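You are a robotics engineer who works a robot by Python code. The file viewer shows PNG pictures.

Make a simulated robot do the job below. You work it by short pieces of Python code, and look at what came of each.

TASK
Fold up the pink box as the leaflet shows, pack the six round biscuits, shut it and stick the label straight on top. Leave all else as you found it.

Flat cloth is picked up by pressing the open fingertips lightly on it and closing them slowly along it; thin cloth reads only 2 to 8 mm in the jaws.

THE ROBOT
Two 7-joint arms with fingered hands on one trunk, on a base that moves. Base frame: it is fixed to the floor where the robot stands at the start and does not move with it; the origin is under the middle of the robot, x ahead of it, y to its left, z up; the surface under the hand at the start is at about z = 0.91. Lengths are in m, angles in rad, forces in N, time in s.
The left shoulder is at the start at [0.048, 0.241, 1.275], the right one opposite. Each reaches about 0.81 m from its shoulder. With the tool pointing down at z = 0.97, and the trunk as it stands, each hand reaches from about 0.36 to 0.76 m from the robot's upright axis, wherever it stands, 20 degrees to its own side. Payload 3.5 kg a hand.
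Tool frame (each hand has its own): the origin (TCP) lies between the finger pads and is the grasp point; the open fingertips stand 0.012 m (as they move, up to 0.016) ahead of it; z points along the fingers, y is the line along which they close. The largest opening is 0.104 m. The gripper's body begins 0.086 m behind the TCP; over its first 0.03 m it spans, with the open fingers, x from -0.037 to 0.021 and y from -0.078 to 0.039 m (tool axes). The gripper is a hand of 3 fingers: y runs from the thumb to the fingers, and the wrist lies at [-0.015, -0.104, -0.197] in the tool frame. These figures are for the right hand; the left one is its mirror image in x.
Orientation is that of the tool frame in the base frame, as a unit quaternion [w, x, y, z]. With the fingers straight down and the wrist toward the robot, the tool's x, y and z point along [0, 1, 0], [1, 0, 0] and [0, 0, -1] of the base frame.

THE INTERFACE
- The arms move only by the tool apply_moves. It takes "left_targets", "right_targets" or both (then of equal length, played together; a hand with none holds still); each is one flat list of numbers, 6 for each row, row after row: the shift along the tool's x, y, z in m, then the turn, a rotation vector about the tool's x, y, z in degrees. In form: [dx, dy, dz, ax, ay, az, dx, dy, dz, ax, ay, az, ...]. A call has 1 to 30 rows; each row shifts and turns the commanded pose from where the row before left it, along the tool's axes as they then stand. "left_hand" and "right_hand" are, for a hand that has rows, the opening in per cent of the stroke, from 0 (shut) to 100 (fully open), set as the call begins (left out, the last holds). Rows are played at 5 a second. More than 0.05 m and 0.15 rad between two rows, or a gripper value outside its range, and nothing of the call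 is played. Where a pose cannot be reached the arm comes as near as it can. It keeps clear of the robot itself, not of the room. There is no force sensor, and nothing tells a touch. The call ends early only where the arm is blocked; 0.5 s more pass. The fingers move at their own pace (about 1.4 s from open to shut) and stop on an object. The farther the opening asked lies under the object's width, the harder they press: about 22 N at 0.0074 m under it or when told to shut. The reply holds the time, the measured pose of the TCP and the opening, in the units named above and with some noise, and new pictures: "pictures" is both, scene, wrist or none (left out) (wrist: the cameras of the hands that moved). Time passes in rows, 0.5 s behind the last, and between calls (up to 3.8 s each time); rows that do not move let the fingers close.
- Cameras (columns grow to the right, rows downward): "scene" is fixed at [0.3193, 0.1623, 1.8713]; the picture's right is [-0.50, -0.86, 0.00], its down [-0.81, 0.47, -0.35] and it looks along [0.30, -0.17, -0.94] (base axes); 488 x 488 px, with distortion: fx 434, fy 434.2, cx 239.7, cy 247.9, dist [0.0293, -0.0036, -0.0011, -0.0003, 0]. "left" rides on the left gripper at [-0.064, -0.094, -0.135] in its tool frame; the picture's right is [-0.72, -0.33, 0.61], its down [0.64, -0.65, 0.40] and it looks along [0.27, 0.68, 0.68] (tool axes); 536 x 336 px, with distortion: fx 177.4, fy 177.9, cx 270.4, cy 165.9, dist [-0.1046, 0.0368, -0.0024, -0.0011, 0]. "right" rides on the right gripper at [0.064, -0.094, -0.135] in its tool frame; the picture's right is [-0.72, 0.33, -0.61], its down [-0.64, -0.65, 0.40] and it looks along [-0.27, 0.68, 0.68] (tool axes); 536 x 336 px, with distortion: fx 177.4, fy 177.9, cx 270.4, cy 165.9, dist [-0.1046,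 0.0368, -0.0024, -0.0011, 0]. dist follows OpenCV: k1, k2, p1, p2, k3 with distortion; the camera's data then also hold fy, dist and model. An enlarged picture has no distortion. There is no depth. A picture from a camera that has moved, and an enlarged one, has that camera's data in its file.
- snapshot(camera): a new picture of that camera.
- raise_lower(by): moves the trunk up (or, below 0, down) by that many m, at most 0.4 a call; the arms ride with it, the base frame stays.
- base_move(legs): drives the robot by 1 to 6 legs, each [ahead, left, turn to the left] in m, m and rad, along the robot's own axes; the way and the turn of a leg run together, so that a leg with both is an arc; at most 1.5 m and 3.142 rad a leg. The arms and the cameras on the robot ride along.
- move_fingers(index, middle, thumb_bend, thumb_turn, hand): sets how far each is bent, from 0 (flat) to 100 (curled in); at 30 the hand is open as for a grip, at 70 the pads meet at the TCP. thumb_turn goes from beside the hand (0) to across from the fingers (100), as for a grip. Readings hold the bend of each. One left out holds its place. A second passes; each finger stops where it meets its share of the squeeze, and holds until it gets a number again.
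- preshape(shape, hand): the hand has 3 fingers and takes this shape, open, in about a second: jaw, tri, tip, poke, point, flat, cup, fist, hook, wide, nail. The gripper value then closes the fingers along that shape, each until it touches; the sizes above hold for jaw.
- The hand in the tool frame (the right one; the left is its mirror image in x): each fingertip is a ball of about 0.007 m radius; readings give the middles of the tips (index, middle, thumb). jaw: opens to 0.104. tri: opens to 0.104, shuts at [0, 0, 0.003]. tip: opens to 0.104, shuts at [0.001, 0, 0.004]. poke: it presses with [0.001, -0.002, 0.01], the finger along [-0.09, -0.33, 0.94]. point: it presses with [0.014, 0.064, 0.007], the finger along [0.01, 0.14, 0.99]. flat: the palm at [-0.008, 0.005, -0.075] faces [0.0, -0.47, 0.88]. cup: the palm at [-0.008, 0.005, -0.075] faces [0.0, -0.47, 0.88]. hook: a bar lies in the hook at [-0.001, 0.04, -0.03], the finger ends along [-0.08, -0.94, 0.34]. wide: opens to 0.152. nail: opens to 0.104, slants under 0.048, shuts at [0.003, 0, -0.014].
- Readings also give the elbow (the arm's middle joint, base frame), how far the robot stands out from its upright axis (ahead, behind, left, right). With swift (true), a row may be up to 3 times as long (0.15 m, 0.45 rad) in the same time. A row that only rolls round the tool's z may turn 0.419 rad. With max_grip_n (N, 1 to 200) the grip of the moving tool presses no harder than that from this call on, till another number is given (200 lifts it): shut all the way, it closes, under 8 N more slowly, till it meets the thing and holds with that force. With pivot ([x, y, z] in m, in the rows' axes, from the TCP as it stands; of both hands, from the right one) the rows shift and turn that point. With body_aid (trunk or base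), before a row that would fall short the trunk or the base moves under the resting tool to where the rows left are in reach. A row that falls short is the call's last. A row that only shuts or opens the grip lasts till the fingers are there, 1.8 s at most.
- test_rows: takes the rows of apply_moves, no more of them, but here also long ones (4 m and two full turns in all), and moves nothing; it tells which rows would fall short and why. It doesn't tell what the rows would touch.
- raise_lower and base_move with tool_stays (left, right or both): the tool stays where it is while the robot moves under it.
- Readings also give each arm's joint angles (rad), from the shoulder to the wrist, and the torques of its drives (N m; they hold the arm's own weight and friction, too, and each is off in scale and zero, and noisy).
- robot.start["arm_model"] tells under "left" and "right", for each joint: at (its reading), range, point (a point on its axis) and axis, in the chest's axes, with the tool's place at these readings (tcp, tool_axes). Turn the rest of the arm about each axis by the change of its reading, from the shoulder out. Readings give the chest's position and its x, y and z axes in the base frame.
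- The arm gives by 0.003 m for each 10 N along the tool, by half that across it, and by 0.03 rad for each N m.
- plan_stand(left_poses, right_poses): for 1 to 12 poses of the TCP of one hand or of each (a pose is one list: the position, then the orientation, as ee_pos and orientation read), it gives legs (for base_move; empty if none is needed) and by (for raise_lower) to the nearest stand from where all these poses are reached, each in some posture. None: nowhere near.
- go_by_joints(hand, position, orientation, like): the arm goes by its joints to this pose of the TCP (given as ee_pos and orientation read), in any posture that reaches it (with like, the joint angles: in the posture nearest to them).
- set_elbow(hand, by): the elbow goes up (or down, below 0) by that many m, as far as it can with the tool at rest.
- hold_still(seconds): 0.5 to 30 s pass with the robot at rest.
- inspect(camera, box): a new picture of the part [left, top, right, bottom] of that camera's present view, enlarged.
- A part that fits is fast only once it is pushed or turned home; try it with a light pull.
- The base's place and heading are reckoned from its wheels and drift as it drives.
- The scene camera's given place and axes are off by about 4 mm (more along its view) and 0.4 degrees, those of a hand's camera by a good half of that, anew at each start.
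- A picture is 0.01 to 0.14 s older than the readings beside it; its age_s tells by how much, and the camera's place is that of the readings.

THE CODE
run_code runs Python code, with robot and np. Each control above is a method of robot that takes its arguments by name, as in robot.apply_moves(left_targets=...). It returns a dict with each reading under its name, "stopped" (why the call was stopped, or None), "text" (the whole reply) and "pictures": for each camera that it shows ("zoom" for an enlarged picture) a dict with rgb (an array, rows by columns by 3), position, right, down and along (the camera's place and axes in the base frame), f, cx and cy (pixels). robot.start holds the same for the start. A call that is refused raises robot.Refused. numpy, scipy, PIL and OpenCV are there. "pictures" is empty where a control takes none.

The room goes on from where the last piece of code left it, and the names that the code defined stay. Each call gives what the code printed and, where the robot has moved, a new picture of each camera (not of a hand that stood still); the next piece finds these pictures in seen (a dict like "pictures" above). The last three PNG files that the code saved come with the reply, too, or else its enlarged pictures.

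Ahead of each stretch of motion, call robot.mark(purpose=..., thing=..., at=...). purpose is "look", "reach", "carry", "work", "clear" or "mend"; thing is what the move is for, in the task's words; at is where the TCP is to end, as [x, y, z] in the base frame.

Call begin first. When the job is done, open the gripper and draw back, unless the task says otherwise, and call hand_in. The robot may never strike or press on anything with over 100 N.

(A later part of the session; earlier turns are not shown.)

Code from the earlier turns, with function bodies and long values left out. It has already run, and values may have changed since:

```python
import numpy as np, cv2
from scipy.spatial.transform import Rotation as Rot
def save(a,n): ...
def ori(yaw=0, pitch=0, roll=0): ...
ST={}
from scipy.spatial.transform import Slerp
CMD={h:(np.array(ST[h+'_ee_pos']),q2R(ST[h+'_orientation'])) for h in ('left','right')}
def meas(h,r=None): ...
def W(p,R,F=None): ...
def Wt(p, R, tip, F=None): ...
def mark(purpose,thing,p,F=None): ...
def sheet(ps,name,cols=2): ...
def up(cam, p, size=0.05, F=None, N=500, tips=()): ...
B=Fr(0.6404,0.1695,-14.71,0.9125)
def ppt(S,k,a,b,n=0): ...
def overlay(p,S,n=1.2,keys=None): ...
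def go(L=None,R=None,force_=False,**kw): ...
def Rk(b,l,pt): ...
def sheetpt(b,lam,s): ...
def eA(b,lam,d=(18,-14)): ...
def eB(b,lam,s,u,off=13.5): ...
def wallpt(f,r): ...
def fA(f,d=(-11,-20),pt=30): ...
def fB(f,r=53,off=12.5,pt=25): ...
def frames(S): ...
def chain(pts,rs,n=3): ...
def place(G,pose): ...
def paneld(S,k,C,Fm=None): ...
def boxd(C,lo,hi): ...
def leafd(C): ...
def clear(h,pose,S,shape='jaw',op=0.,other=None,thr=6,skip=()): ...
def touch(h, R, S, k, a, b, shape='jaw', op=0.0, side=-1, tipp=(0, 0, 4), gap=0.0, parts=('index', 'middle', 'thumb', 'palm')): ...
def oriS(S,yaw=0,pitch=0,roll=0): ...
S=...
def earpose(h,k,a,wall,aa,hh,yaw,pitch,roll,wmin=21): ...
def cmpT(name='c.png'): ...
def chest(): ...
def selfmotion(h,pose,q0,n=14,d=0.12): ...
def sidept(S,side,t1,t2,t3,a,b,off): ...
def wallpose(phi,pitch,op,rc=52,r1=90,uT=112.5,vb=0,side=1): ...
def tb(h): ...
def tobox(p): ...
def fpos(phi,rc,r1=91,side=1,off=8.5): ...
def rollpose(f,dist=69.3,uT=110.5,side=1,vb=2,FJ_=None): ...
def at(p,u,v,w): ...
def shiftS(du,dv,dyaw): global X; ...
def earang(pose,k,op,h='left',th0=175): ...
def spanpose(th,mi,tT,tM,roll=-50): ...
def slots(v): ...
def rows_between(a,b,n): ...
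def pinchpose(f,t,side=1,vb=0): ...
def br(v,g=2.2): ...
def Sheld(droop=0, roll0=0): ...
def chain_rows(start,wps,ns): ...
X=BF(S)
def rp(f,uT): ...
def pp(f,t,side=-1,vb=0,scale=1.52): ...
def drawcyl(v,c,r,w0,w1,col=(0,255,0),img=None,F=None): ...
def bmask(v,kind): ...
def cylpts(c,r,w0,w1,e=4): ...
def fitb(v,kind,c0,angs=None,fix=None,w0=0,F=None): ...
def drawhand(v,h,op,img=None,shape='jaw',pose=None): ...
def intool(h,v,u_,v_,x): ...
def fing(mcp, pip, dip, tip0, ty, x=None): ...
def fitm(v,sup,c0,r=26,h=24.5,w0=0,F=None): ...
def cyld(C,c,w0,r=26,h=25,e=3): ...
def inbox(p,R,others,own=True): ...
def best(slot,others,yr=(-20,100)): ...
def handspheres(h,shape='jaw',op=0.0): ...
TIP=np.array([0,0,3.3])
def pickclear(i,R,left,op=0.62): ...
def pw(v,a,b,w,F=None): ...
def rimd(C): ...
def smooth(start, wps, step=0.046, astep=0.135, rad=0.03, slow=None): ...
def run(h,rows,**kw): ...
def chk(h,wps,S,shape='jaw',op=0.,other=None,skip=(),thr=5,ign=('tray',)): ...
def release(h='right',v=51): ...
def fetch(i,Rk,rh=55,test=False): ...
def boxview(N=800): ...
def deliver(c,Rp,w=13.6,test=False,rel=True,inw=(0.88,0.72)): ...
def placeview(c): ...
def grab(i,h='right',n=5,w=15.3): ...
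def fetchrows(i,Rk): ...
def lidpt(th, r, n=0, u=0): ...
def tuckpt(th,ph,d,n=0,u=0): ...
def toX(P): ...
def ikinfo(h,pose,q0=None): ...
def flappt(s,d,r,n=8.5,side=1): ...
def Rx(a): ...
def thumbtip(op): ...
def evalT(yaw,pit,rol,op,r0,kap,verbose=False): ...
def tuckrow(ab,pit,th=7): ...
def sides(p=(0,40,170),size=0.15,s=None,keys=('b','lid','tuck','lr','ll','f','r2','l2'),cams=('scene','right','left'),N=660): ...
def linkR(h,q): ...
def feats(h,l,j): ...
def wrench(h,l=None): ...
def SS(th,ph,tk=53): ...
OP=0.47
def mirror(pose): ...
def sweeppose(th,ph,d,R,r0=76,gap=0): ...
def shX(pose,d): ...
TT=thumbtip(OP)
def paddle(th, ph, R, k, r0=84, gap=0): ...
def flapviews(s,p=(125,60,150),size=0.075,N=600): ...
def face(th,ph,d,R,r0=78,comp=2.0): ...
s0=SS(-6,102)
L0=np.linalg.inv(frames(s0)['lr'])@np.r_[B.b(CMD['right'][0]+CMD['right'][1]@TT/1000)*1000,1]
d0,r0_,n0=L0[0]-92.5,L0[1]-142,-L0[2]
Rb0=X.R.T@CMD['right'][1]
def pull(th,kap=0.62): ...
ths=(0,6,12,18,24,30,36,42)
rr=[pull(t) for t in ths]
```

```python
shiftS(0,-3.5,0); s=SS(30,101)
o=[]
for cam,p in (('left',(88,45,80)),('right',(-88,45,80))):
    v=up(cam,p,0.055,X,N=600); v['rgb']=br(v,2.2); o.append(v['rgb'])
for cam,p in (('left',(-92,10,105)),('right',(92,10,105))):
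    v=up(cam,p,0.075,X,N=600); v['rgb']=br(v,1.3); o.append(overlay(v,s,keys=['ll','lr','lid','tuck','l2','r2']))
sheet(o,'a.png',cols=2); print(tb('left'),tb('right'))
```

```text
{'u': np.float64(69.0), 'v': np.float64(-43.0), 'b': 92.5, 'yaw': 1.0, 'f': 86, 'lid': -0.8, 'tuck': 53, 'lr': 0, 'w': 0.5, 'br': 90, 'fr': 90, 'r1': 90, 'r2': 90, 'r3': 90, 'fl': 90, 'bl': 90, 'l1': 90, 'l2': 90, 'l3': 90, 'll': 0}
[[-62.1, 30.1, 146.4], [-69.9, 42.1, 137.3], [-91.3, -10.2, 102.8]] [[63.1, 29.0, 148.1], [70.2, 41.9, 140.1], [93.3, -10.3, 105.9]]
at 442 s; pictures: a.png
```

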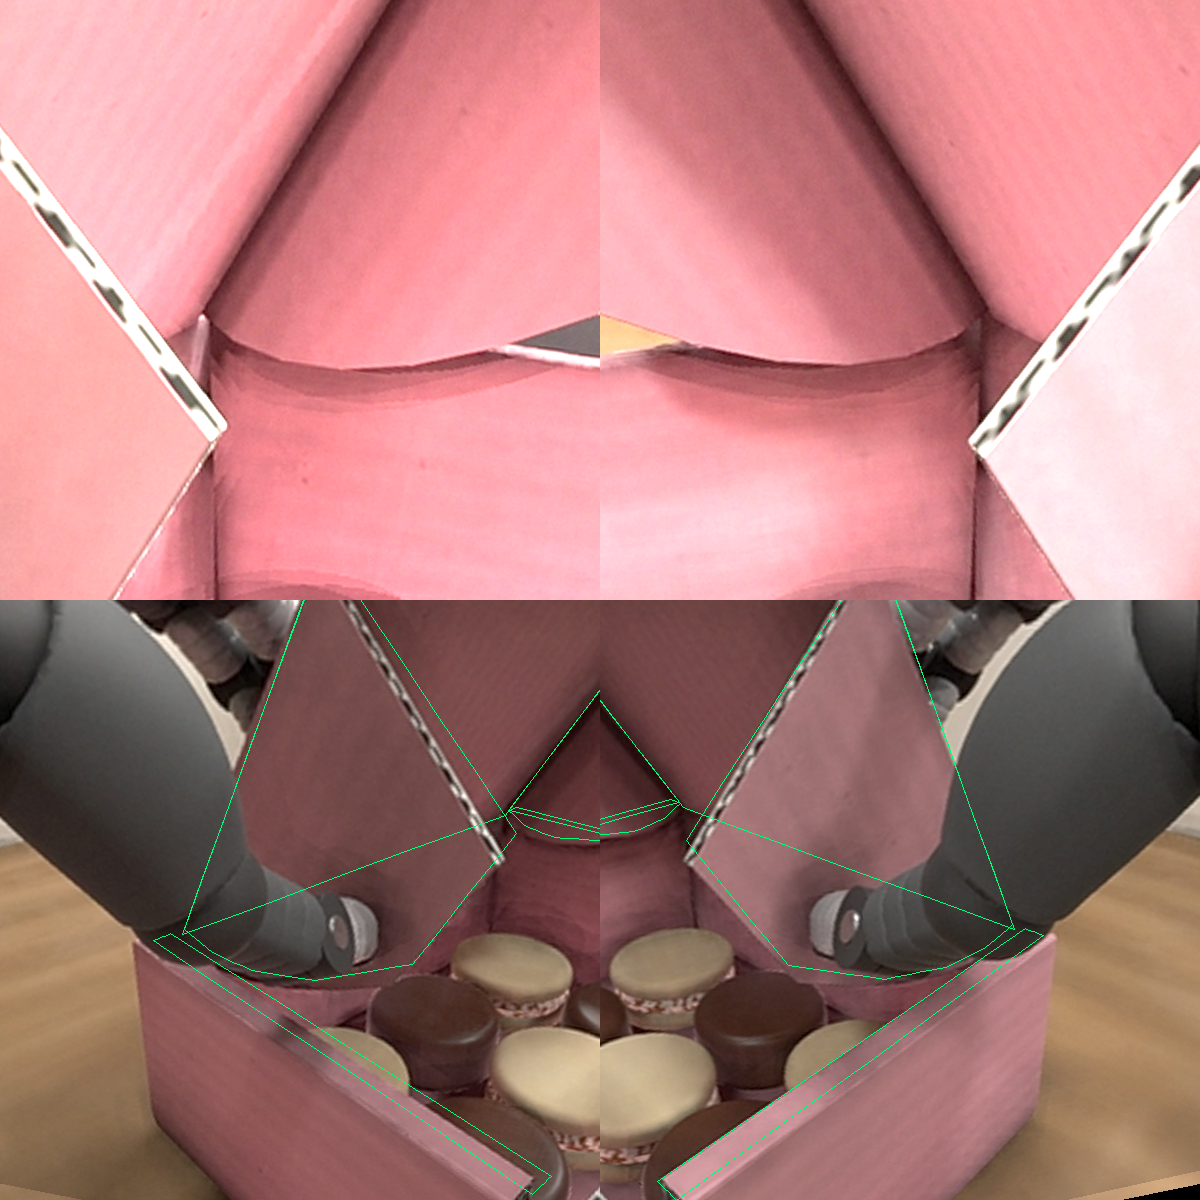

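```python
OP2=0.35; TT2=thumbtip(OP2); Rb1=X.R.T@CMD['right'][1]
def lidgap(pose,s,op):
    H=place(handspheres('right','jaw',op),pose); F_=np.concatenate([H['index'],H['middle']]); L=(np.c_[F_[:,:3],np.ones(len(F_))]@np.linalg.inv(frames(s)['lid']).T)[:,:3]
    g=np.where(L[:,0]<90,-L[:,2]-1.3-F_[:,3],99); k=g.argmin(); return g[k],L[k,0],L[k,1]-142
print('now',lidgap(CMD['right'],SS(32,100),OP))
def pose2(th,gam,r,op):
    s=SS(th,100); R=Rx(gam)@Rb1
    for d in np.arange(25,62,0.25):
        pose=Wt(flappt(s,d,r,6.0),R,thumbtip(op),X)
        if lidgap(pose,s,op)[0]<=-1: break
    return pose,d
rr=[]
for th,gam,r,op in [(35,0.5,72,0.41),(39,1.5,78,OP2),(44,2.5,85,OP2),(49,3.5,91,OP2),(53,4,96,OP2)]:
    pose,d=pose2(th,gam,r,op); rr.append(pose); print(th,d,np.round(X.b(pose[0])*1000),np.round(X.b(pose[0]+pose[1]@thumbtip(op)/1000)*1000),np.round(lidgap(pose,SS(th,100),op)),clear('right',pose,SS(th,100),'jaw',op,thr=12))
print(np.round(X.b(CMD['right'][0])*1000))
```

```text
now (np.float64(-2.343858590382297), np.float64(63.15236813772684), np.float64(80.755027984403))
35 40.5 [ 84.  10. 129.] [ 93.  -9. 109.] [-1. 67. 84.] ['index-lid -1', 'middle-lid 4', 'thumb-lr -2']
39 35.5 [ 86.   6. 129.] [ 94. -11. 111.] [-1. 70. 87.] ['index-lid -1', 'middle-lid 3', 'thumb-lr -3']
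44 36.0 [ 86.  -3. 127.] [ 93. -19. 109.] [-1. 70. 91.] ['index-lid -1', 'middle-lid 2', 'thumb-lr -2']
49 36.25 [ 86. -11. 124.] [ 93. -27. 105.] [-1. 70. 94.] ['index-lid -1', 'middle-lid 1', 'middle-lr 12', 'thumb-lr -2']
53 36.25 [ 86. -17. 120.] [ 93. -33. 101.] [-1. 70. 96.] ['index-lid -1', 'middle-lid 0', 'middle-lr 11', 'thumb-lr -3']
[ 81.  12. 125.]
at 442 s; pictures: none, as the robot has not moved
```

```python
mark('work','lid',X.b(rr[-1][0])*1000,X)
go(L=[mirror(a) for a in rr],R=rr,step=0.03,astep=0.15,rh=35,lh=24,max_grip_n=12); print(tb('left'),tb('right'))
flapviews(SS(53,100),p=(95,-20,100),size=0.09)
```

```text
left cmd [-16.5 -61.5 120.4] tcp [-16.  -61.9 121.4] fk [-16.3 -61.8 121.7] rot [-0.1 -0.1  0. ] w 0.0359 [56.0, 59.0, 56.0, 100.0] 
   tips [[-0.7, -49.6, 138.8], [-10.0, -39.5, 129.3], [-23.7, -76.2, 104.6]] 
   q [0.225, 0.719, -0.639, 1.902, 2.033, -0.361, -0.901] elb [-385. -369.  182.]
right cmd [155.1 -58.5 120.4] tcp [154.3 -57.6 122.9] fk [154.8 -58.  123.2] rot [-0.1 -0.1  0. ] w 0.0329 [57.0, 60.0, 57.0, 100.0] 
   tips [[139.0, -47.4, 138.9], [148.2, -35.6, 130.3], [161.9, -72.5, 106.5]] 
   q [0.497, 0.995, -0.99, 1.822, -0.173, 0.401, 1.513] elb [ 521. -346.  256.]
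[[-69.8, -5.4, 138.8], [-78.9, 4.8, 129.3], [-93.3, -31.6, 104.6]] [[70.0, -5.6, 138.9], [79.3, 6.0, 130.3], [92.4, -31.1, 106.5]]
at 444 s; pictures: scene, right, left, a.png, b.png
```

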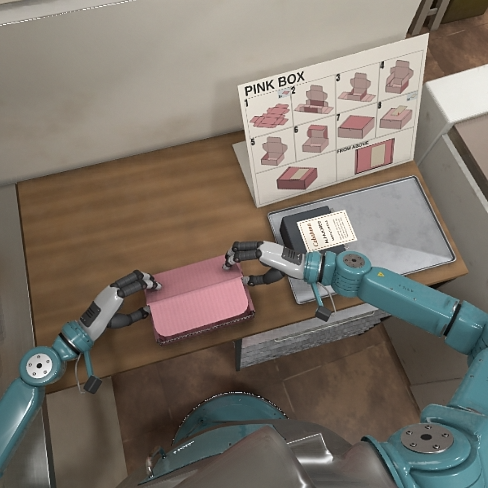

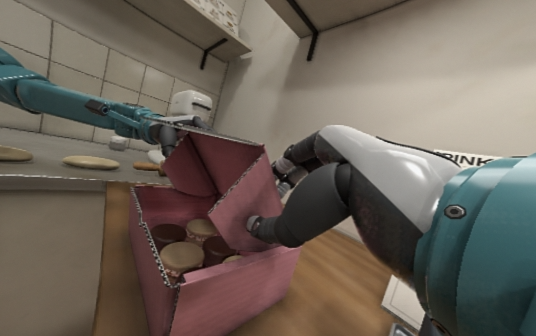

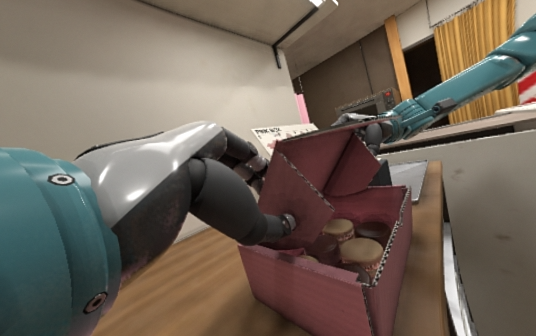

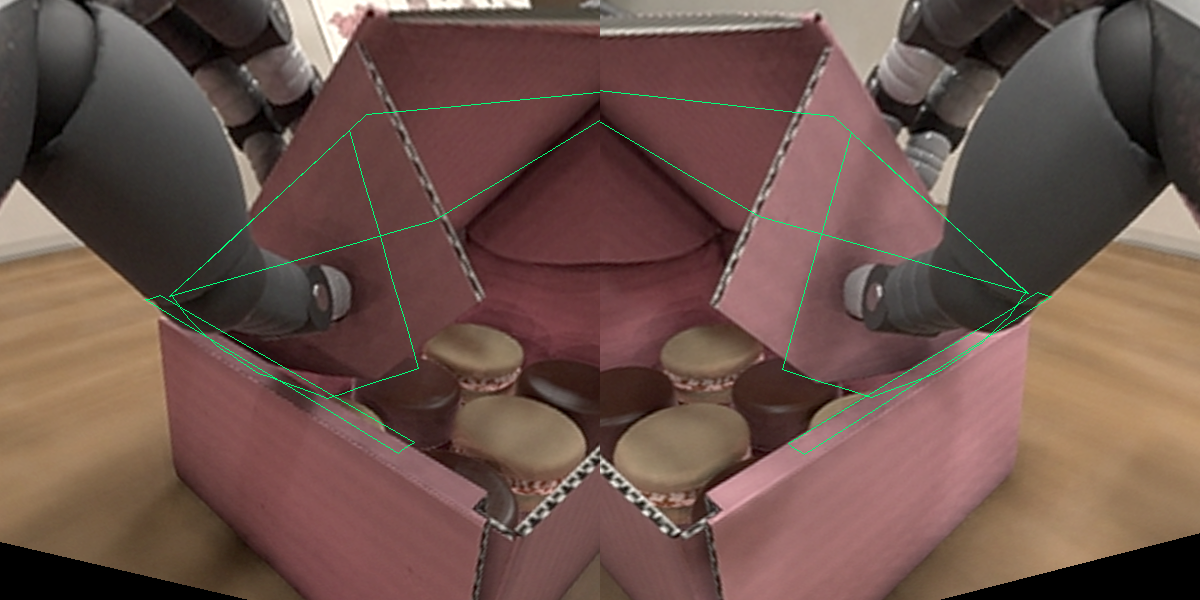

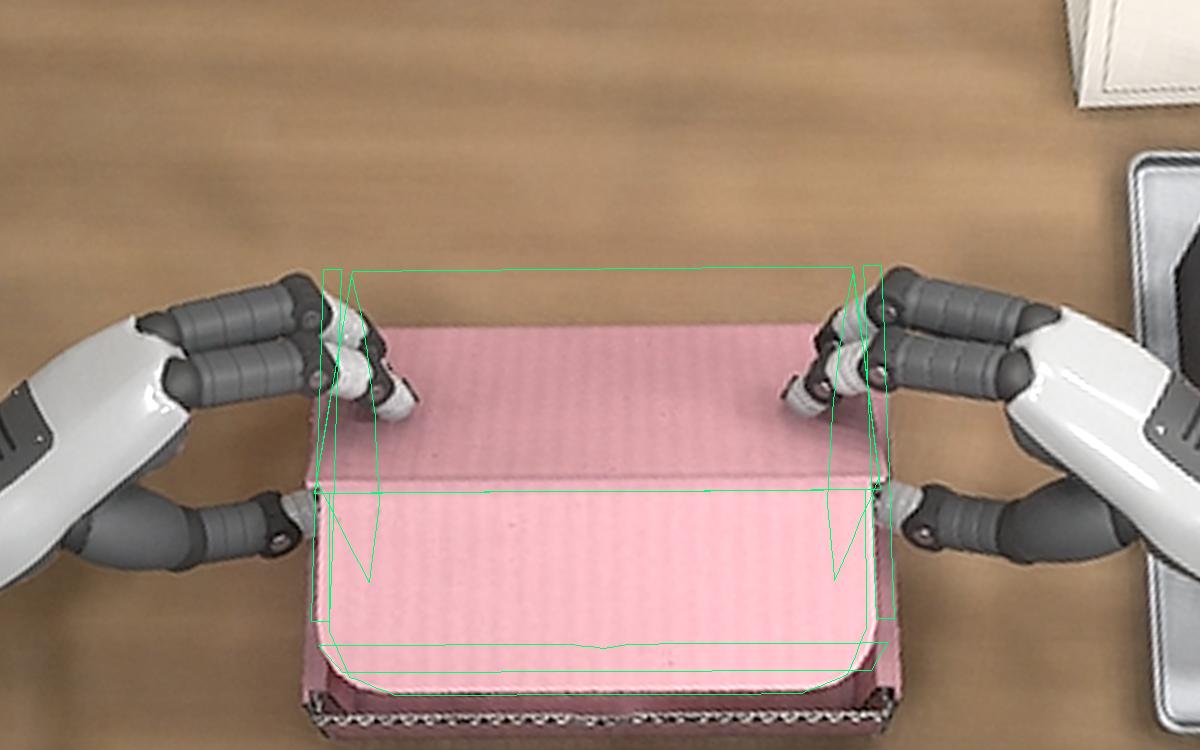

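```python
shiftS(0,-24,0); s=SS(38,99,52)
o=[]
for cam,p in (('left',(-92,0,110)),('right',(92,0,110))):
    v=up(cam,p,0.1,X,N=600); v['rgb']=br(v,1.3); o.append(overlay(v,s,keys=['ll','lr','lid','tuck','l2','r2','f']))
sheet(o,'a.png',cols=2); print(tb('left'),tb('right'))
v=up('scene',(0,0,100),0.15,X,N=900); v['rgb']=br(v,1.2); save(overlay(v,s,keys=['lid','tuck','l2','r2','f'])[150:750],'b.png')
```

```text
{'u': np.float64(69.4), 'v': np.float64(-67.0), 'b': 92.5, 'yaw': 1.0, 'f': 86, 'lid': -0.8, 'tuck': 53, 'lr': 0, 'w': 0.5, 'br': 90, 'fr': 90, 'r1': 90, 'r2': 90, 'r3': 90, 'fl': 90, 'bl': 90, 'l1': 90, 'l2': 90, 'l3': 90, 'll': 0}
[[-69.8, 18.6, 138.8], [-78.9, 28.8, 129.3], [-93.2, -7.6, 104.6]] [[70.0, 18.4, 138.9], [79.3, 30.0, 130.3], [92.4, -7.1, 106.5]]
at 444 s; pictures: a.png, b.png
```

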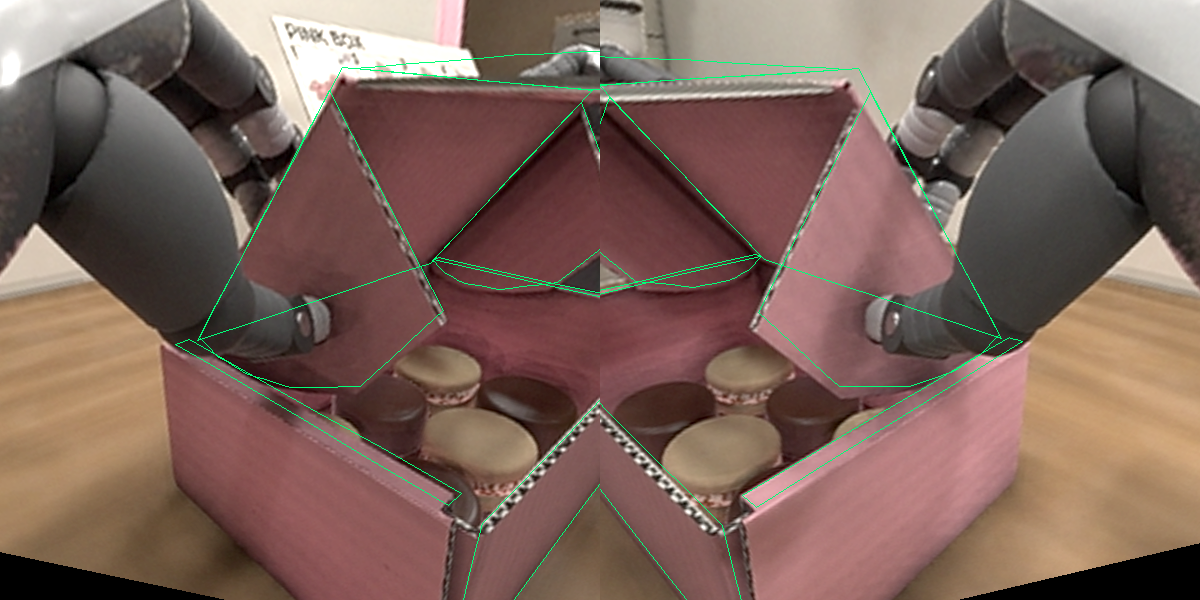

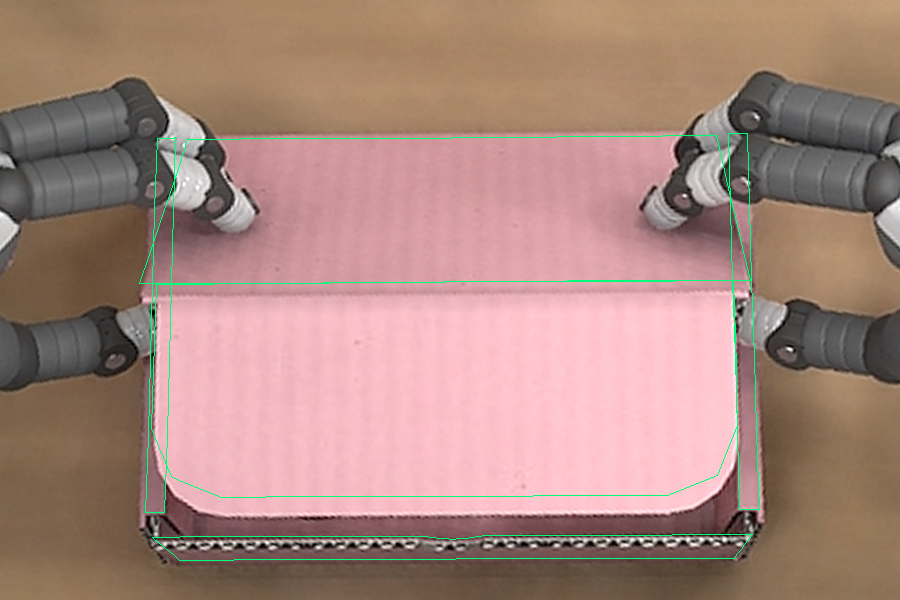

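```python
shiftS(0,-0.5,0); S['f']=84.5; S['b']=92; S['lid']=39; S['lr']=S['ll']=90; S['tuck']=53
def S3(th,tk): return SS(th,90,tk)
def tkpt(s,d,n=8.5,u=0): return toX((frames(s)['tuck']@np.array([u,277+d,-n,1.]))[:3])
OP3=0.44; TT3=thumbtip(OP3); ROL3=42
def tuckpose(th,tk,d,gap,comp=1.5):
    s=S3(th,tk); P=tkpt(s,d,8.5-comp)
    for g in np.arange(70,-30,-0.5):
        pose=Wt(P,ori(0,g,ROL3),TT3,X)
        if lidgap(pose,s,OP3)[0]<=gap: break
    return pose,g
TK=[(41,53,47,14,0),(45,66,47,9,1),(49,79,47,5,1.5),(52,91,47,2,2),(54,101,46.5,0,2.5),(55.5,108,46,-0.5,3),(59,108.5,45.5,-1,3),(62.5,108,45,-1.5,3),(66,106.5,44.5,-1.5,3)]
TP=[]
for th,tk,d,gp,cm in TK:
    pose,g=tuckpose(th,tk,d,gp,cm); TP.append(pose); s=S3(th,tk)
    print(th,tk,'pitch',g,'thumb',np.round(X.b(pose[0]+pose[1]@TT3/1000)*1000),'edge',np.round(tkpt(s,66,1.3)[1:],1),'fing r',np.round(lidgap(pose,s,OP3)[2]),clear('right',pose,s,'jaw',OP3,thr=8))
print('wall top',toX(ppt(S,'f',50,-142,1.3)))
q=ST['right_joint angles']
for i in (0,4,8): q,s_=ikinfo('right',TP[i],q); print(i,s_)
for o in [(-86,10,-20),(-86,15,-25),(-84,5,-15)]:
    BS=Wt((0,79.5,54),ori(*o),TIP,X); G=place(handspheres('left','jaw',0.35),BS)
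    print(o,[np.round(toX(G[k][-1,:3]),1).tolist() for k in ('index','middle','thumb')],clear('left',BS,S,'jaw',0.35,thr=10,other=place(handspheres('right','jaw',OP3),TP[0])),ikinfo('left',BS,ST['left_joint angles'])[1])
```

```text
{'u': np.float64(69.4), 'v': np.float64(-67.5), 'b': 92.5, 'yaw': 1.0, 'f': 86, 'lid': -0.8, 'tuck': 53, 'lr': 0, 'w': 0.5, 'br': 90, 'fr': 90, 'r1': 90, 'r2': 90, 'r3': 90, 'fl': 90, 'bl': 90, 'l1': 90, 'l2': 90, 'l3': 90, 'll': 0}
41 53 pitch 70.0 thumb [  0. -69. 182.] edge [-87.6 173.1] fing r 261.0 ['thumb-tuck -3']
45 66 pitch 70.0 thumb [  0. -76. 160.] edge [-91.  147.5] fing r 251.0 ['thumb-tuck -1']
49 79 pitch 70.0 thumb [  0. -77. 139.] edge [-88.5 123.2] fing r 239.0 ['thumb-tuck -2']
52 91 pitch 70.0 thumb [  0. -74. 124.] edge [-81.2 105.2] fing r 228.0 ['thumb-tuck -2']
54 101 pitch 70.0 thumb [  0. -69. 114.] edge [-72.5  93.9] fing r 218.0 ['middle-lid 6', 'middle-tuck 7', 'thumb-tuck -2']
55.5 108 pitch 70.0 thumb [  0. -64. 108.] edge [-65.5  87.2] fing r 211.0 ['index-lid 7', 'index-tuck 8', 'middle-lid 5', 'middle-tuck 8', 'thumb-tuck -3']
59 108.5 pitch 70.0 thumb [ -0. -65. 100.] edge [-65.6  78.9] fing r 208.0 ['index-lid 6', 'index-tuck 8', 'middle-lid 6', 'thumb-tuck -3']
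62.5 108 pitch 70.0 thumb [ -0. -67.  92.] edge [-66.2  70.9] fing r 206.0 ['index-lid 5', 'index-tuck 8', 'middle-lid 6', 'thumb-tuck -3']
66 106.5 pitch 70.0 thumb [  0. -69.  85.] edge [-67.6  63.1] fing r 204.0 ['index-lid 6', 'middle-lid 6', 'thumb-f 3', 'thumb-tuck -3']
wall top [ 50.     -76.4488  72.9662]
0 e0 m0.25 q[-0.4, 0.3, -0.4, 2.3, -0.4, 0.2, 0.8] elb[356.0, -533.0, 135.0]
4 e0 m0.50 q[-0.4, 0.3, -0.4, 2.0, -0.2, 0.4, 0.6] elb[349.0, -533.0, 134.0]
8 e0 m0.62 q[-0.3, 0.3, -0.5, 1.9, -0.1, 0.5, 0.4] elb[357.0, -523.0, 132.0]
(-86, 10, -20) [[25.2, 75.6, 59.9], [25.2, 91.6, 53.7], [-25.1, 77.8, 49.7]] ['index-b -2', 'index-lid 3', 'thumb-b 0', 'thumb-lid 7'] e0 m0.45 q[1.1, 0.1, -1.0, 0.7, 1.8, -1.3, -1.1] elb[-189.0, -165.0, 275.0]
(-86, 15, -25) [[24.4, 75.7, 62.5], [25.4, 91.1, 55.1], [-24.6, 77.8, 47.5]] ['index-b -1', 'index-lid 4', 'thumb-b 0'] e1 m0.17 q[1.2, -0.1, -0.9, 0.2, 1.8, -1.4, -1.3] elb[-141.0, -160.0, 301.0]
(-84, 5, -15) [[25.8, 76.4, 57.2], [24.5, 92.8, 52.3], [-25.3, 76.9, 51.9]] ['index-b -1', 'index-lid 4', 'thumb-b -1', 'thumb-lid 3'] e0 m0.54 q[1.1, 0.1, -1.1, 0.9, 1.7, -1.2, -0.9] elb[-214.0, -168.0, 271.0]
at 444 s; pictures: none, as the robot has not moved
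```

```python
OP3=0.52; TT3=thumbtip(OP3); G3=handspheres('right','jaw',OP3); GF={'f':np.concatenate([G3['index'],G3['middle']])}
def fdist(pose,s):
    C=place(GF,pose)['f']; Fm=frames(s); return min(paneld(s,'lid',C,Fm).min(),paneld(s,'tuck',C,Fm).min())
def tuckpose(th,tk,d,gap,comp=1.5):
    s=S3(th,tk); P=tkpt(s,d,8.5-comp)
    for g in np.arange(72,-30,-0.5):
        pose=Wt(P,ori(0,g,ROL3),TT3,X)
        if fdist(pose,s)<=gap: break
    return pose,g
TK=[(41,53,47,14,0),(45,66,47,9,1),(49,79,47,5,1.5),(52,91,47,2,2),(54,101,46.5,0,2.5),(55.5,108,46,-0.5,3),(59,108.5,45.5,-1,3),(62.5,108,45,-1.5,3),(66,106.5,44.5,-1.5,3)]
TP=[]
for th,tk,d,gp,cm in TK:
    pose,g=tuckpose(th,tk,d,gp,cm); TP.append(pose); s=S3(th,tk)
    print(th,tk,'pitch',g,'thumb',np.round(X.b(pose[0]+pose[1]@TT3/1000)*1000),'fing r',np.round(lidgap(pose,s,OP3)[2]),clear('right',pose,s,'jaw',OP3,thr=8))
q=ST['right_joint angles']
for i in (0,4,8): q,s_=ikinfo('right',TP[i],q); print(i,s_)
RBS=ori(-85,5,-15); BS=Wt((-4,80.5,54),RBS,TIP,X)
RbL=X.R.T@CMD['left'][1]; RbR=X.R.T@CMD['right'][1]
def midR(a,b,t): return Slerp([0,1],Rot.from_matrix([a,b]))(t).as_matrix()
preT=shX(TP[0],(0,0,9)); RT0=X.R.T@TP[0][1]
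rowsR=smooth(CMD['right'],[shX(CMD['right'],(14,3,5)),W((128,8,165),midR(RbR,RT0,0.3),X),W((112,-20,222),midR(RbR,RT0,0.7),X),shX(preT,(18,0,14)),preT],rad=0.02,step=0.04,slow=(0.005,0.018))
rowsL=smooth(CMD['left'],[shX(CMD['left'],(-14,3,5)),W((-108,48,135),midR(RbL,RBS,0.3),X),W((-55,100,112),midR(RbL,RBS,0.75),X),shX(BS,(0,12,14)),BS],rad=0.02,step=0.04,astep=0.145,slow=(0.005,0.012))
print(len(rowsL),len(rowsR)); s=SS(41,90,53)
chk('right',rowsR,s,'jaw',OP3,thr=3); print('--'); chk('left',rowsL,s,'jaw',0.35,thr=3)
go(L=rowsL,R=rowsR+TP,test=True,step=0.05,astep=0.15);
```

```text
41 53 pitch 11.0 thumb [ -0. -69. 182.] fing r 130.0 ['thumb-tuck 0']
45 66 pitch 19.0 thumb [ -0. -76. 160.] fing r 125.0 ['thumb-tuck -1']
49 79 pitch 25.0 thumb [ -0. -77. 139.] fing r 117.0 ['middle-lid 5', 'thumb-tuck -2']
52 91 pitch 27.0 thumb [ -0. -74. 124.] fing r 105.0 ['index-lid 7', 'middle-lid 2', 'thumb-tuck -2']
54 101 pitch 26.0 thumb [  0. -69. 114.] fing r 94.0 ['index-lid 5', 'middle-lid -0', 'thumb-tuck -2']
55.5 108 pitch 25.0 thumb [  0. -64. 108.] fing r 85.0 ['index-lid 5', 'middle-lid -1', 'thumb-tuck -3']
59 108.5 pitch 27.0 thumb [ -0. -65. 100.] fing r 84.0 ['index-lid 5', 'middle-lid -1', 'thumb-tuck -3']
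62.5 108 pitch 29.5 thumb [ -0. -67.  92.] fing r 83.0 ['index-lid 5', 'middle-lid -2', 'thumb-tuck -3']
66 106.5 pitch 32.5 thumb [ -0. -69.  85.] fing r 84.0 ['index-lid 5', 'middle-lid -2', 'thumb-tuck -3']
0 e0 m0.03 q[0.6, 0.8, -1.0, 2.5, 0.2, -1.1, 1.6] elb[476.0, -302.0, 225.0]
4 e0 m0.18 q[0.2, 0.7, -0.9, 2.3, -0.3, -0.7, 1.5] elb[464.0, -388.0, 177.0]
8 e0 m0.28 q[-0.0, 0.6, -0.8, 2.2, -0.5, -0.5, 1.5] elb[442.0, -435.0, 156.0]
10 8
--
[-94.  14. 124.] ['thumb-ll -0']
[-4. 81. 57.] ['index-b -0', 'thumb-b 1']
17 rows: right hand would fall short: row 7 (row 7: joint 4 at its end (1 is at the shoulder); short by 0.028 m and 0.07 rad; another posture of the arm reaches the last pose; with body_aid the robot looks for a place from which the rows are in reach)
left fingertips at the last pose, as now bent (base frame): [[0.626, 0.079, 0.971], [0.643, 0.079, 0.967], [0.64, 0.129, 0.966]]
right fingertips at the last pose, as now bent (base frame): [[0.538, 0.13, 1.034], [0.538, 0.116, 1.023], [0.497, 0.133, 1.004]]
at 444 s; pictures: scene
```

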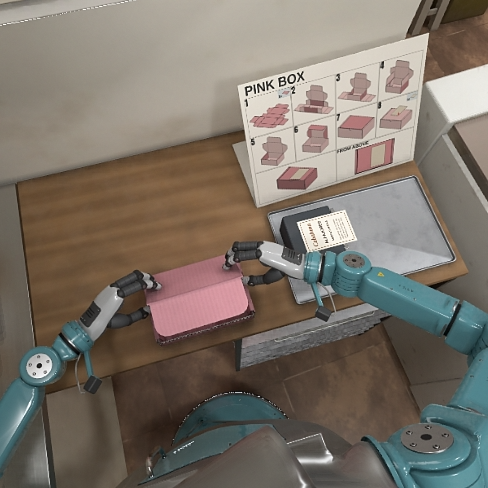

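```python
OP3=0.50; TT3=thumbtip(OP3); G3=handspheres('right','jaw',OP3); GF={'f':np.concatenate([G3['index'],G3['middle']])}; RB3=ori(24,0,45)
def tuckpose(th,tk,d,gap,comp=1.5):
    s=S3(th,tk); P=tkpt(s,d,8.5-comp)
    for g in np.arange(72,-30,-0.5):
        pose=Wt(P,Rx(g)@RB3,TT3,X)
        if fdist(pose,s)<=gap: break
    return pose,g
TP=[]
for th,tk,d,gp,cm in TK:
    pose,g=tuckpose(th,tk,d,gp,cm); TP.append(pose); s=S3(th,tk)
    print(th,tk,'pitch',g,'thumb',np.round(X.b(pose[0]+pose[1]@TT3/1000)*1000),'fing',np.round(lidgap(pose,s,OP3)[1:]),clear('right',pose,s,'jaw',OP3,thr=8))
q=ST['right_joint angles']
for i in (0,4,8): q,s_=ikinfo('right',TP[i],q); print(i,s_)
BS=Wt((-4,82,52),RBS,TIP,X)
preT=shX(TP[0],(0,0,9)); RT0=X.R.T@TP[0][1]
rowsR=smooth(CMD['right'],[shX(CMD['right'],(14,3,5)),W((128,8,165),midR(RbR,RT0,0.3),X),W((108,-20,218),midR(RbR,RT0,0.7),X),shX(preT,(18,0,12)),preT],rad=0.02,step=0.04,slow=(0.005,0.018))
rowsL=smooth(CMD['left'],[shX(CMD['left'],(-16,3,5)),W((-112,48,135),midR(RbL,RBS,0.3),X),W((-55,100,112),midR(RbL,RBS,0.75),X),shX(BS,(0,12,14)),BS],rad=0.02,step=0.04,astep=0.145,slow=(0.005,0.012))
print(len(rowsL),len(rowsR)); s=SS(41,90,53)
chk('right',rowsR,s,'jaw',OP3,thr=3); print('--'); chk('left',rowsL,s,'jaw',0.35,thr=3)
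print(clear('left',BS,s,'jaw',0.35,thr=25,other=place(G3,TP[3])))
go(L=rowsL,R=rowsR+TP,test=True,step=0.05,astep=0.15);
```

```text
41 53 pitch 17.5 thumb [ -0. -69. 182.] fing [-20. 138.] ['thumb-tuck 0']
45 66 pitch 27.0 thumb [ -0. -76. 160.] fing [-31. 147.] ['thumb-tuck -1']
49 79 pitch 34.0 thumb [  0. -77. 139.] fing [-31. 140.] ['index-lid 5', 'index-tuck 6', 'middle-lid 5', 'thumb-tuck -2']
52 91 pitch 42.5 thumb [  0. -74. 124.] fing [-31. 136.] ['index-lid 2', 'index-tuck 4', 'middle-lid 5', 'thumb-tuck -2']
54 101 pitch 34.0 thumb [  0. -69. 114.] fing [-31. 117.] ['index-lid -0', 'middle-lid 0', 'thumb-tuck -2']
55.5 108 pitch 32.0 thumb [  0. -64. 108.] fing [-20.  94.] ['index-lid -0', 'middle-lid -1', 'thumb-tuck -3']
59 108.5 pitch 34.0 thumb [  0. -65. 100.] fing [-20.  92.] ['index-lid -0', 'middle-lid -1', 'thumb-tuck -3']
62.5 108 pitch 36.0 thumb [ -0. -67.  92.] fing [-20.  91.] ['index-lid -0', 'middle-lid -2', 'thumb-tuck -3']
66 106.5 pitch 39.0 thumb [  0. -69.  85.] fing [-20.  92.] ['index-lid -0', 'middle-lid -2', 'thumb-tuck -3']
0 e0 m0.20 q[1.0, 0.9, -1.3, 2.3, 0.7, -0.6, 1.2] elb[503.0, -269.0, 295.0]
4 e0 m0.26 q[0.5, 0.9, -1.1, 2.3, 0.2, -0.4, 1.1] elb[493.0, -330.0, 225.0]
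8 e0 m0.33 q[0.4, 0.8, -1.0, 2.2, 0.0, -0.3, 1.0] elb[483.0, -357.0, 202.0]
10 7
--
[-95.  14. 124.] ['thumb-ll 1']
[-4. 83. 55.] ['index-b 1', 'thumb-b 2']
['index-b 1', 'index-lid 6', 'middle-b 17', 'middle-lid 24', 'thumb-b 2', 'thumb-lid 6']
17 rows: every row is in reach
left fingertips at the last pose, as now bent (base frame): [[0.628, 0.079, 0.969], [0.644, 0.079, 0.965], [0.641, 0.128, 0.965]]
right fingertips at the last pose, as now bent (base frame): [[0.533, 0.155, 1.034], [0.538, 0.14, 1.027], [0.496, 0.137, 1.005]]
at 444 s; pictures: scene
```

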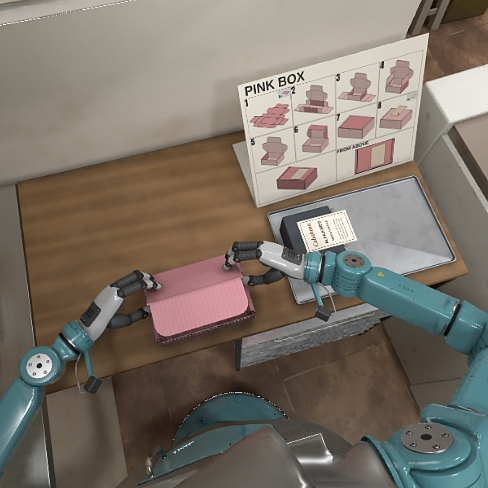

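```python
mark('reach','tuck of the lid',X.b(preT[0])*1000,X)
go(L=rowsL,R=rowsR,step=0.05,astep=0.15,rh=50); print(tb('left'),tb('right'))
def tuckviews(s,p=(0,-50,120),size=0.11):
    o=[]
    for cam in ('right','left'):
        v=up(cam,p,size,X,N=650); v['rgb']=br(v,1.3); o.append(overlay(v,s,keys=['ll','lr','lid','tuck','l2','r2','f']))
    v=up('scene',(0,-5,100),0.14,X,N=650); v['rgb']=br(v,1.2); o.append(overlay(v,s,keys=['lid','tuck','l2','r2','f']))
    sheet(o,'a.png',cols=3)
tuckviews(SS(41,90,53))
```

```text
left cmd [63.6 15.2 55.2] tcp [62.5 13.4 56.3] fk [63.8 14.5 57.2] rot [-0.1 -0.1  0.1] w 0.0359 [56.0, 56.0, 56.0, 100.0] 
   tips [[88.2, 9.1, 56.7], [88.1, 25.3, 52.0], [37.2, 9.9, 50.7]] 
   q [1.105, 0.131, -1.152, 0.857, 1.714, -1.185, -0.922] elb [-213. -166.  275.]
right cmd [  58.6 -107.7  202.2] tcp [  57.8 -107.2  205.3] fk [  57.3 -107.6  206.3] rot [ 0.1 -0.1 -0.1] w 0.0512 [50.0, 50.0, 51.0, 100.0] 
   tips [[36.9, -81.7, 214.9], [48.6, -73.5, 204.7], [70.2, -137.1, 193.8]] 
   q [1.843, 0.799, -2.225, 2.33, -0.134, -0.447, 2.405] elb [ 481. -214.  450.]
[[20.1, 76.3, 56.7], [20.3, 92.4, 52.0], [-30.9, 78.0, 50.7]] [[-32.7, -13.7, 214.9], [-20.9, -5.6, 204.7], [-0.5, -69.6, 193.8]]
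at 447 s; pictures: scene, right, left, a.png
```

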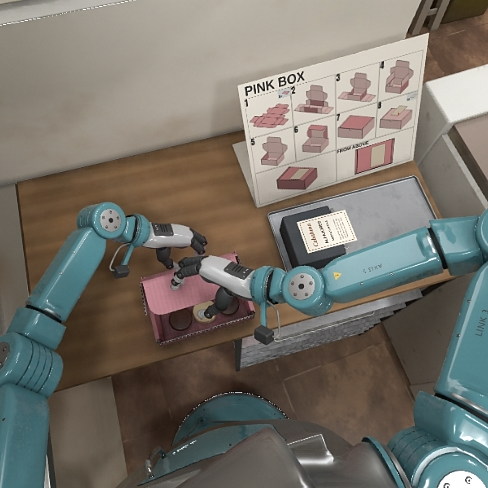

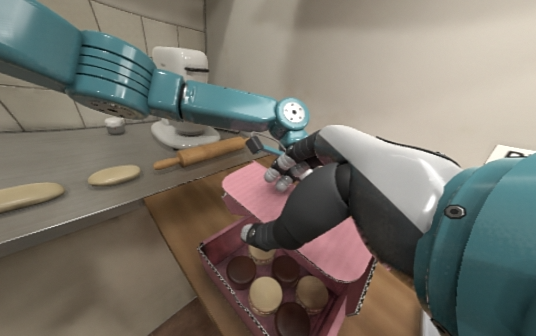

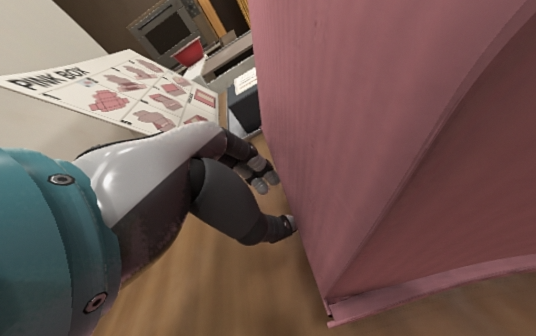

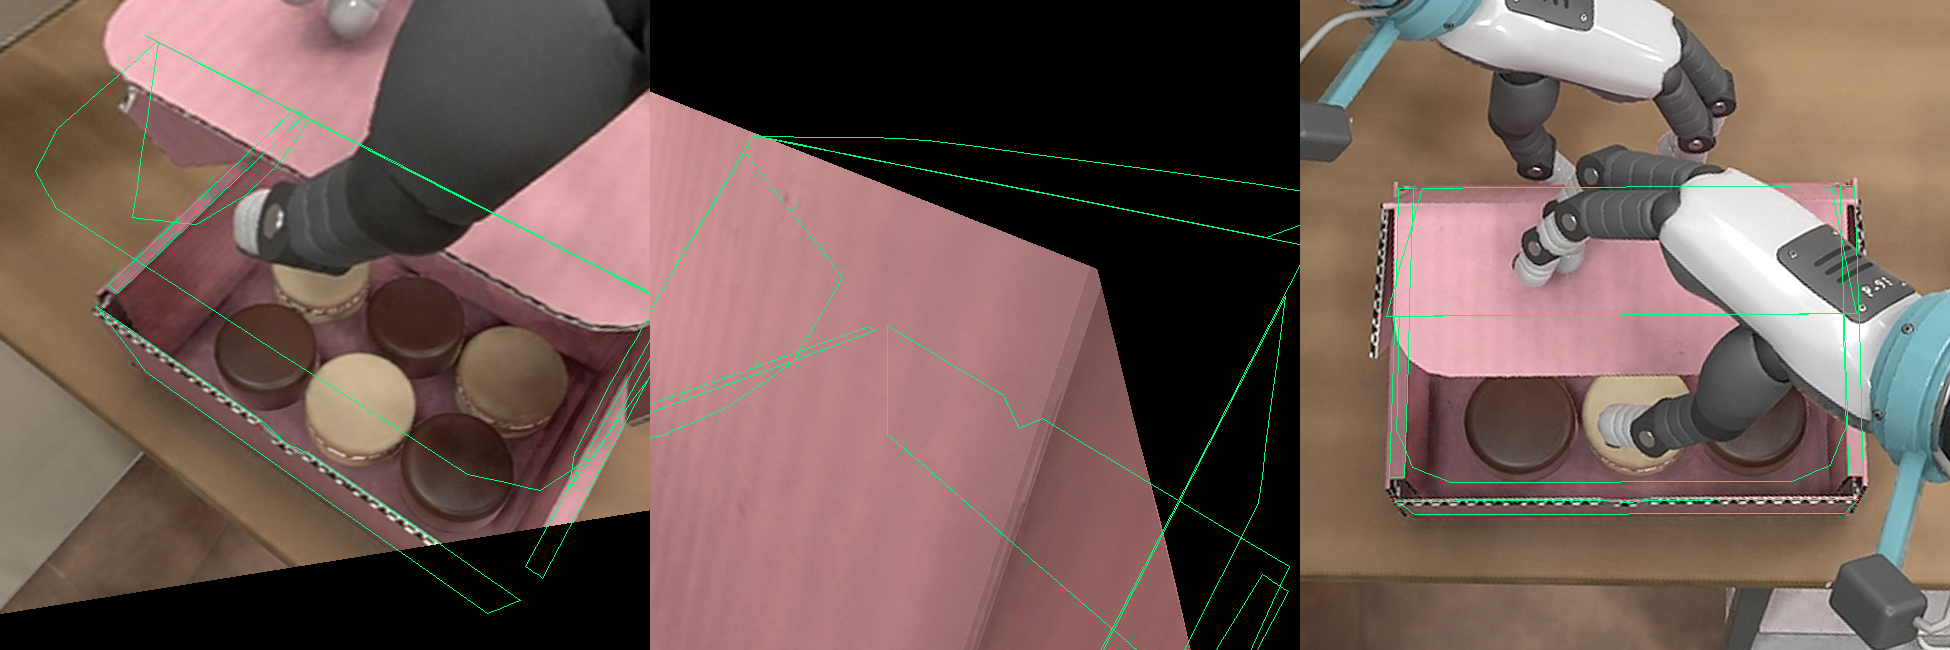

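```python
s=SS(19,86,56)
o=[]
for cam,p,sz in (('left',(-95,45,80),0.035),('right',(-92,45,80),0.045),('right',(92,35,85),0.05),('scene',(-95,20,120),0.06),('scene',(95,20,120),0.06)):
    v=up(cam,p,sz,X,N=600); o.append(br(v,1.6))
v=up('right',(0,0,130),0.15,X,N=600); v['rgb']=br(v,1.2); o.append(overlay(v,s,keys=['ll','lr','lid','tuck','l2','r2','f']))
sheet(o,'a.png',cols=3)
```

```text
at 447 s; pictures: a.png
```

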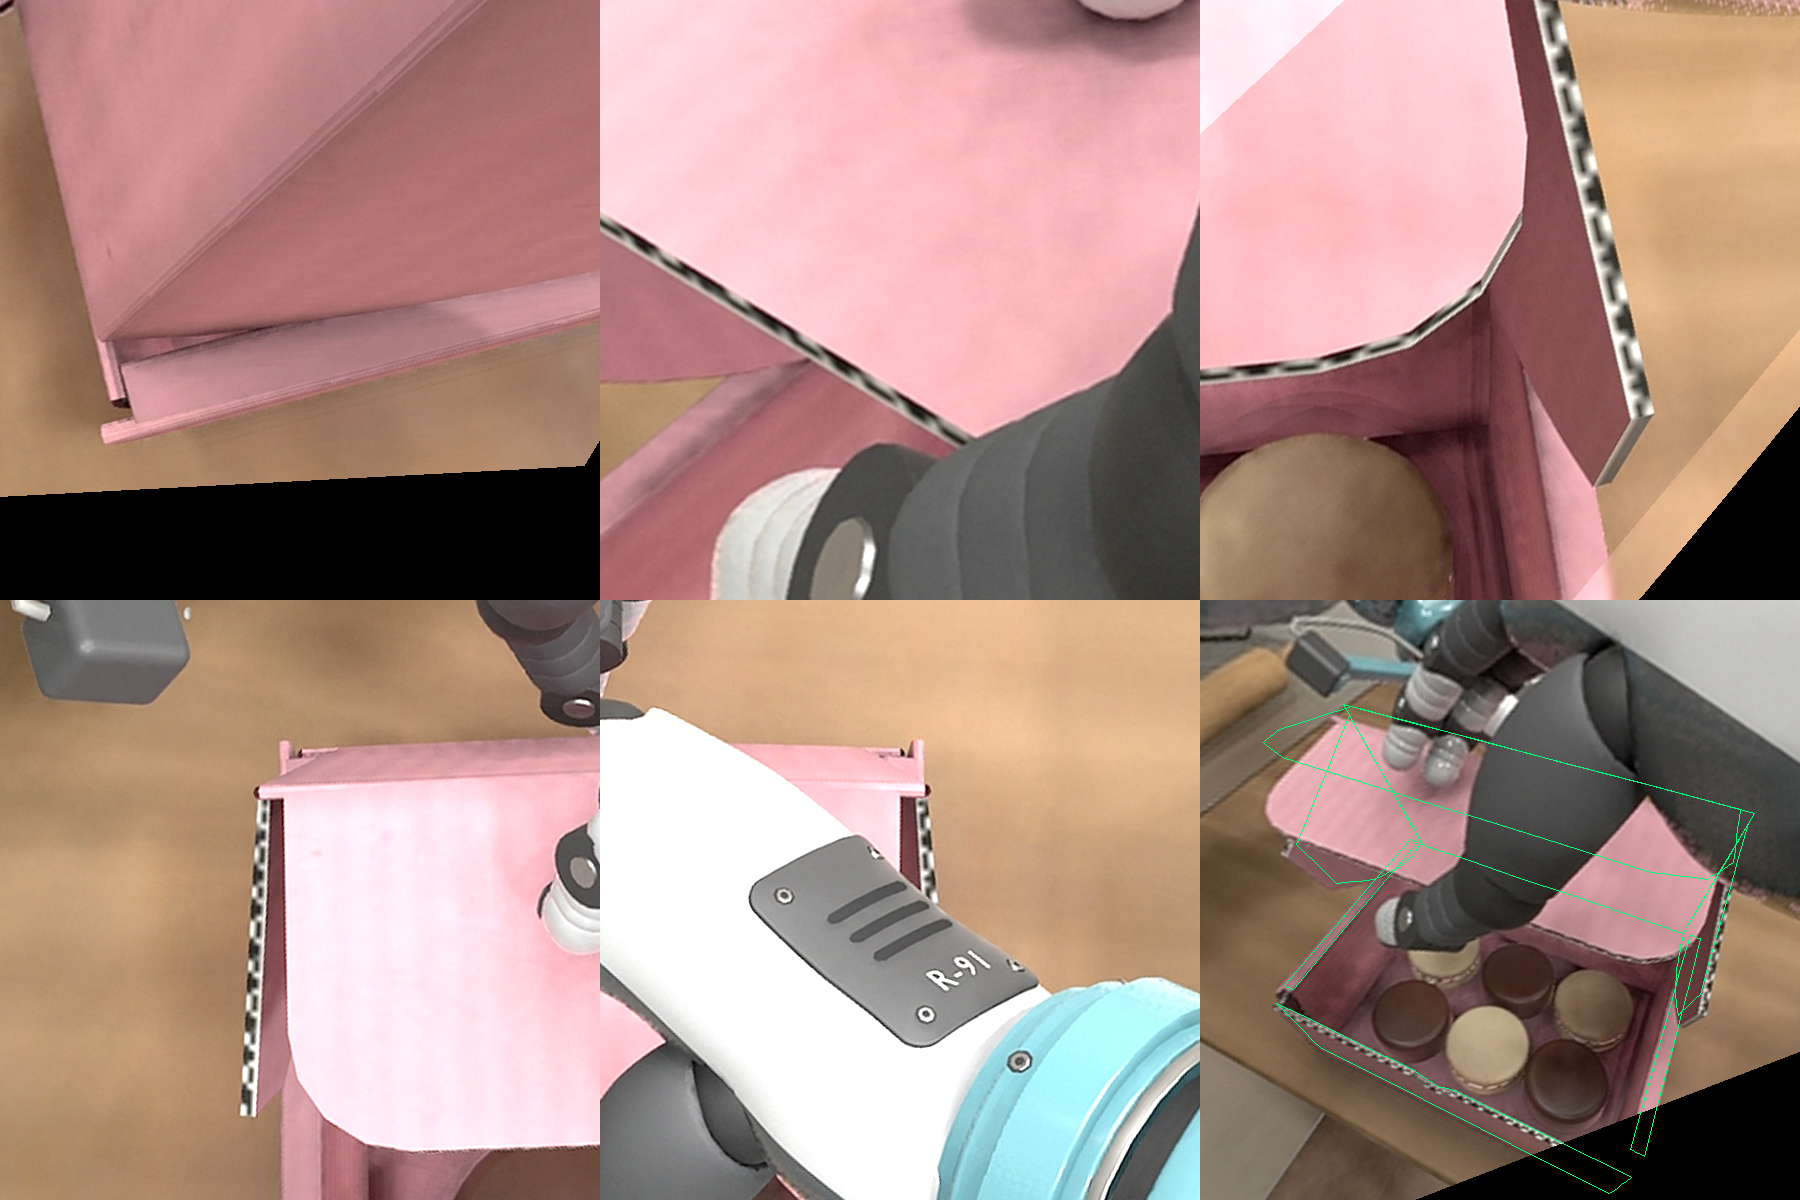

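```python
s=SS(22,85,66); o=[]
v=up('right',(0,0,150),0.14,X,N=900); v['rgb']=br(v,1.2); o.append(overlay(v,s,keys=['ll','lr','lid','tuck']))
v=up('scene',(0,0,150),0.125,X,N=900); v['rgb']=br(v,1.2); o.append(overlay(v,s,keys=['ll','lr','lid','tuck']))
sheet(o,'a.png',cols=2); print(clear('right',meas('right'),s,'jaw',0.5,thr=15),clear('left',meas('left'),s,'jaw',0.35,thr=15))
```

```text
['index-tuck 6', 'middle-lid 13', 'middle-tuck -4', 'thumb-tuck 13'] ['index-b -1', 'index-lid 4', 'thumb-b 0', 'thumb-lid 4']
at 447 s; pictures: a.png
```

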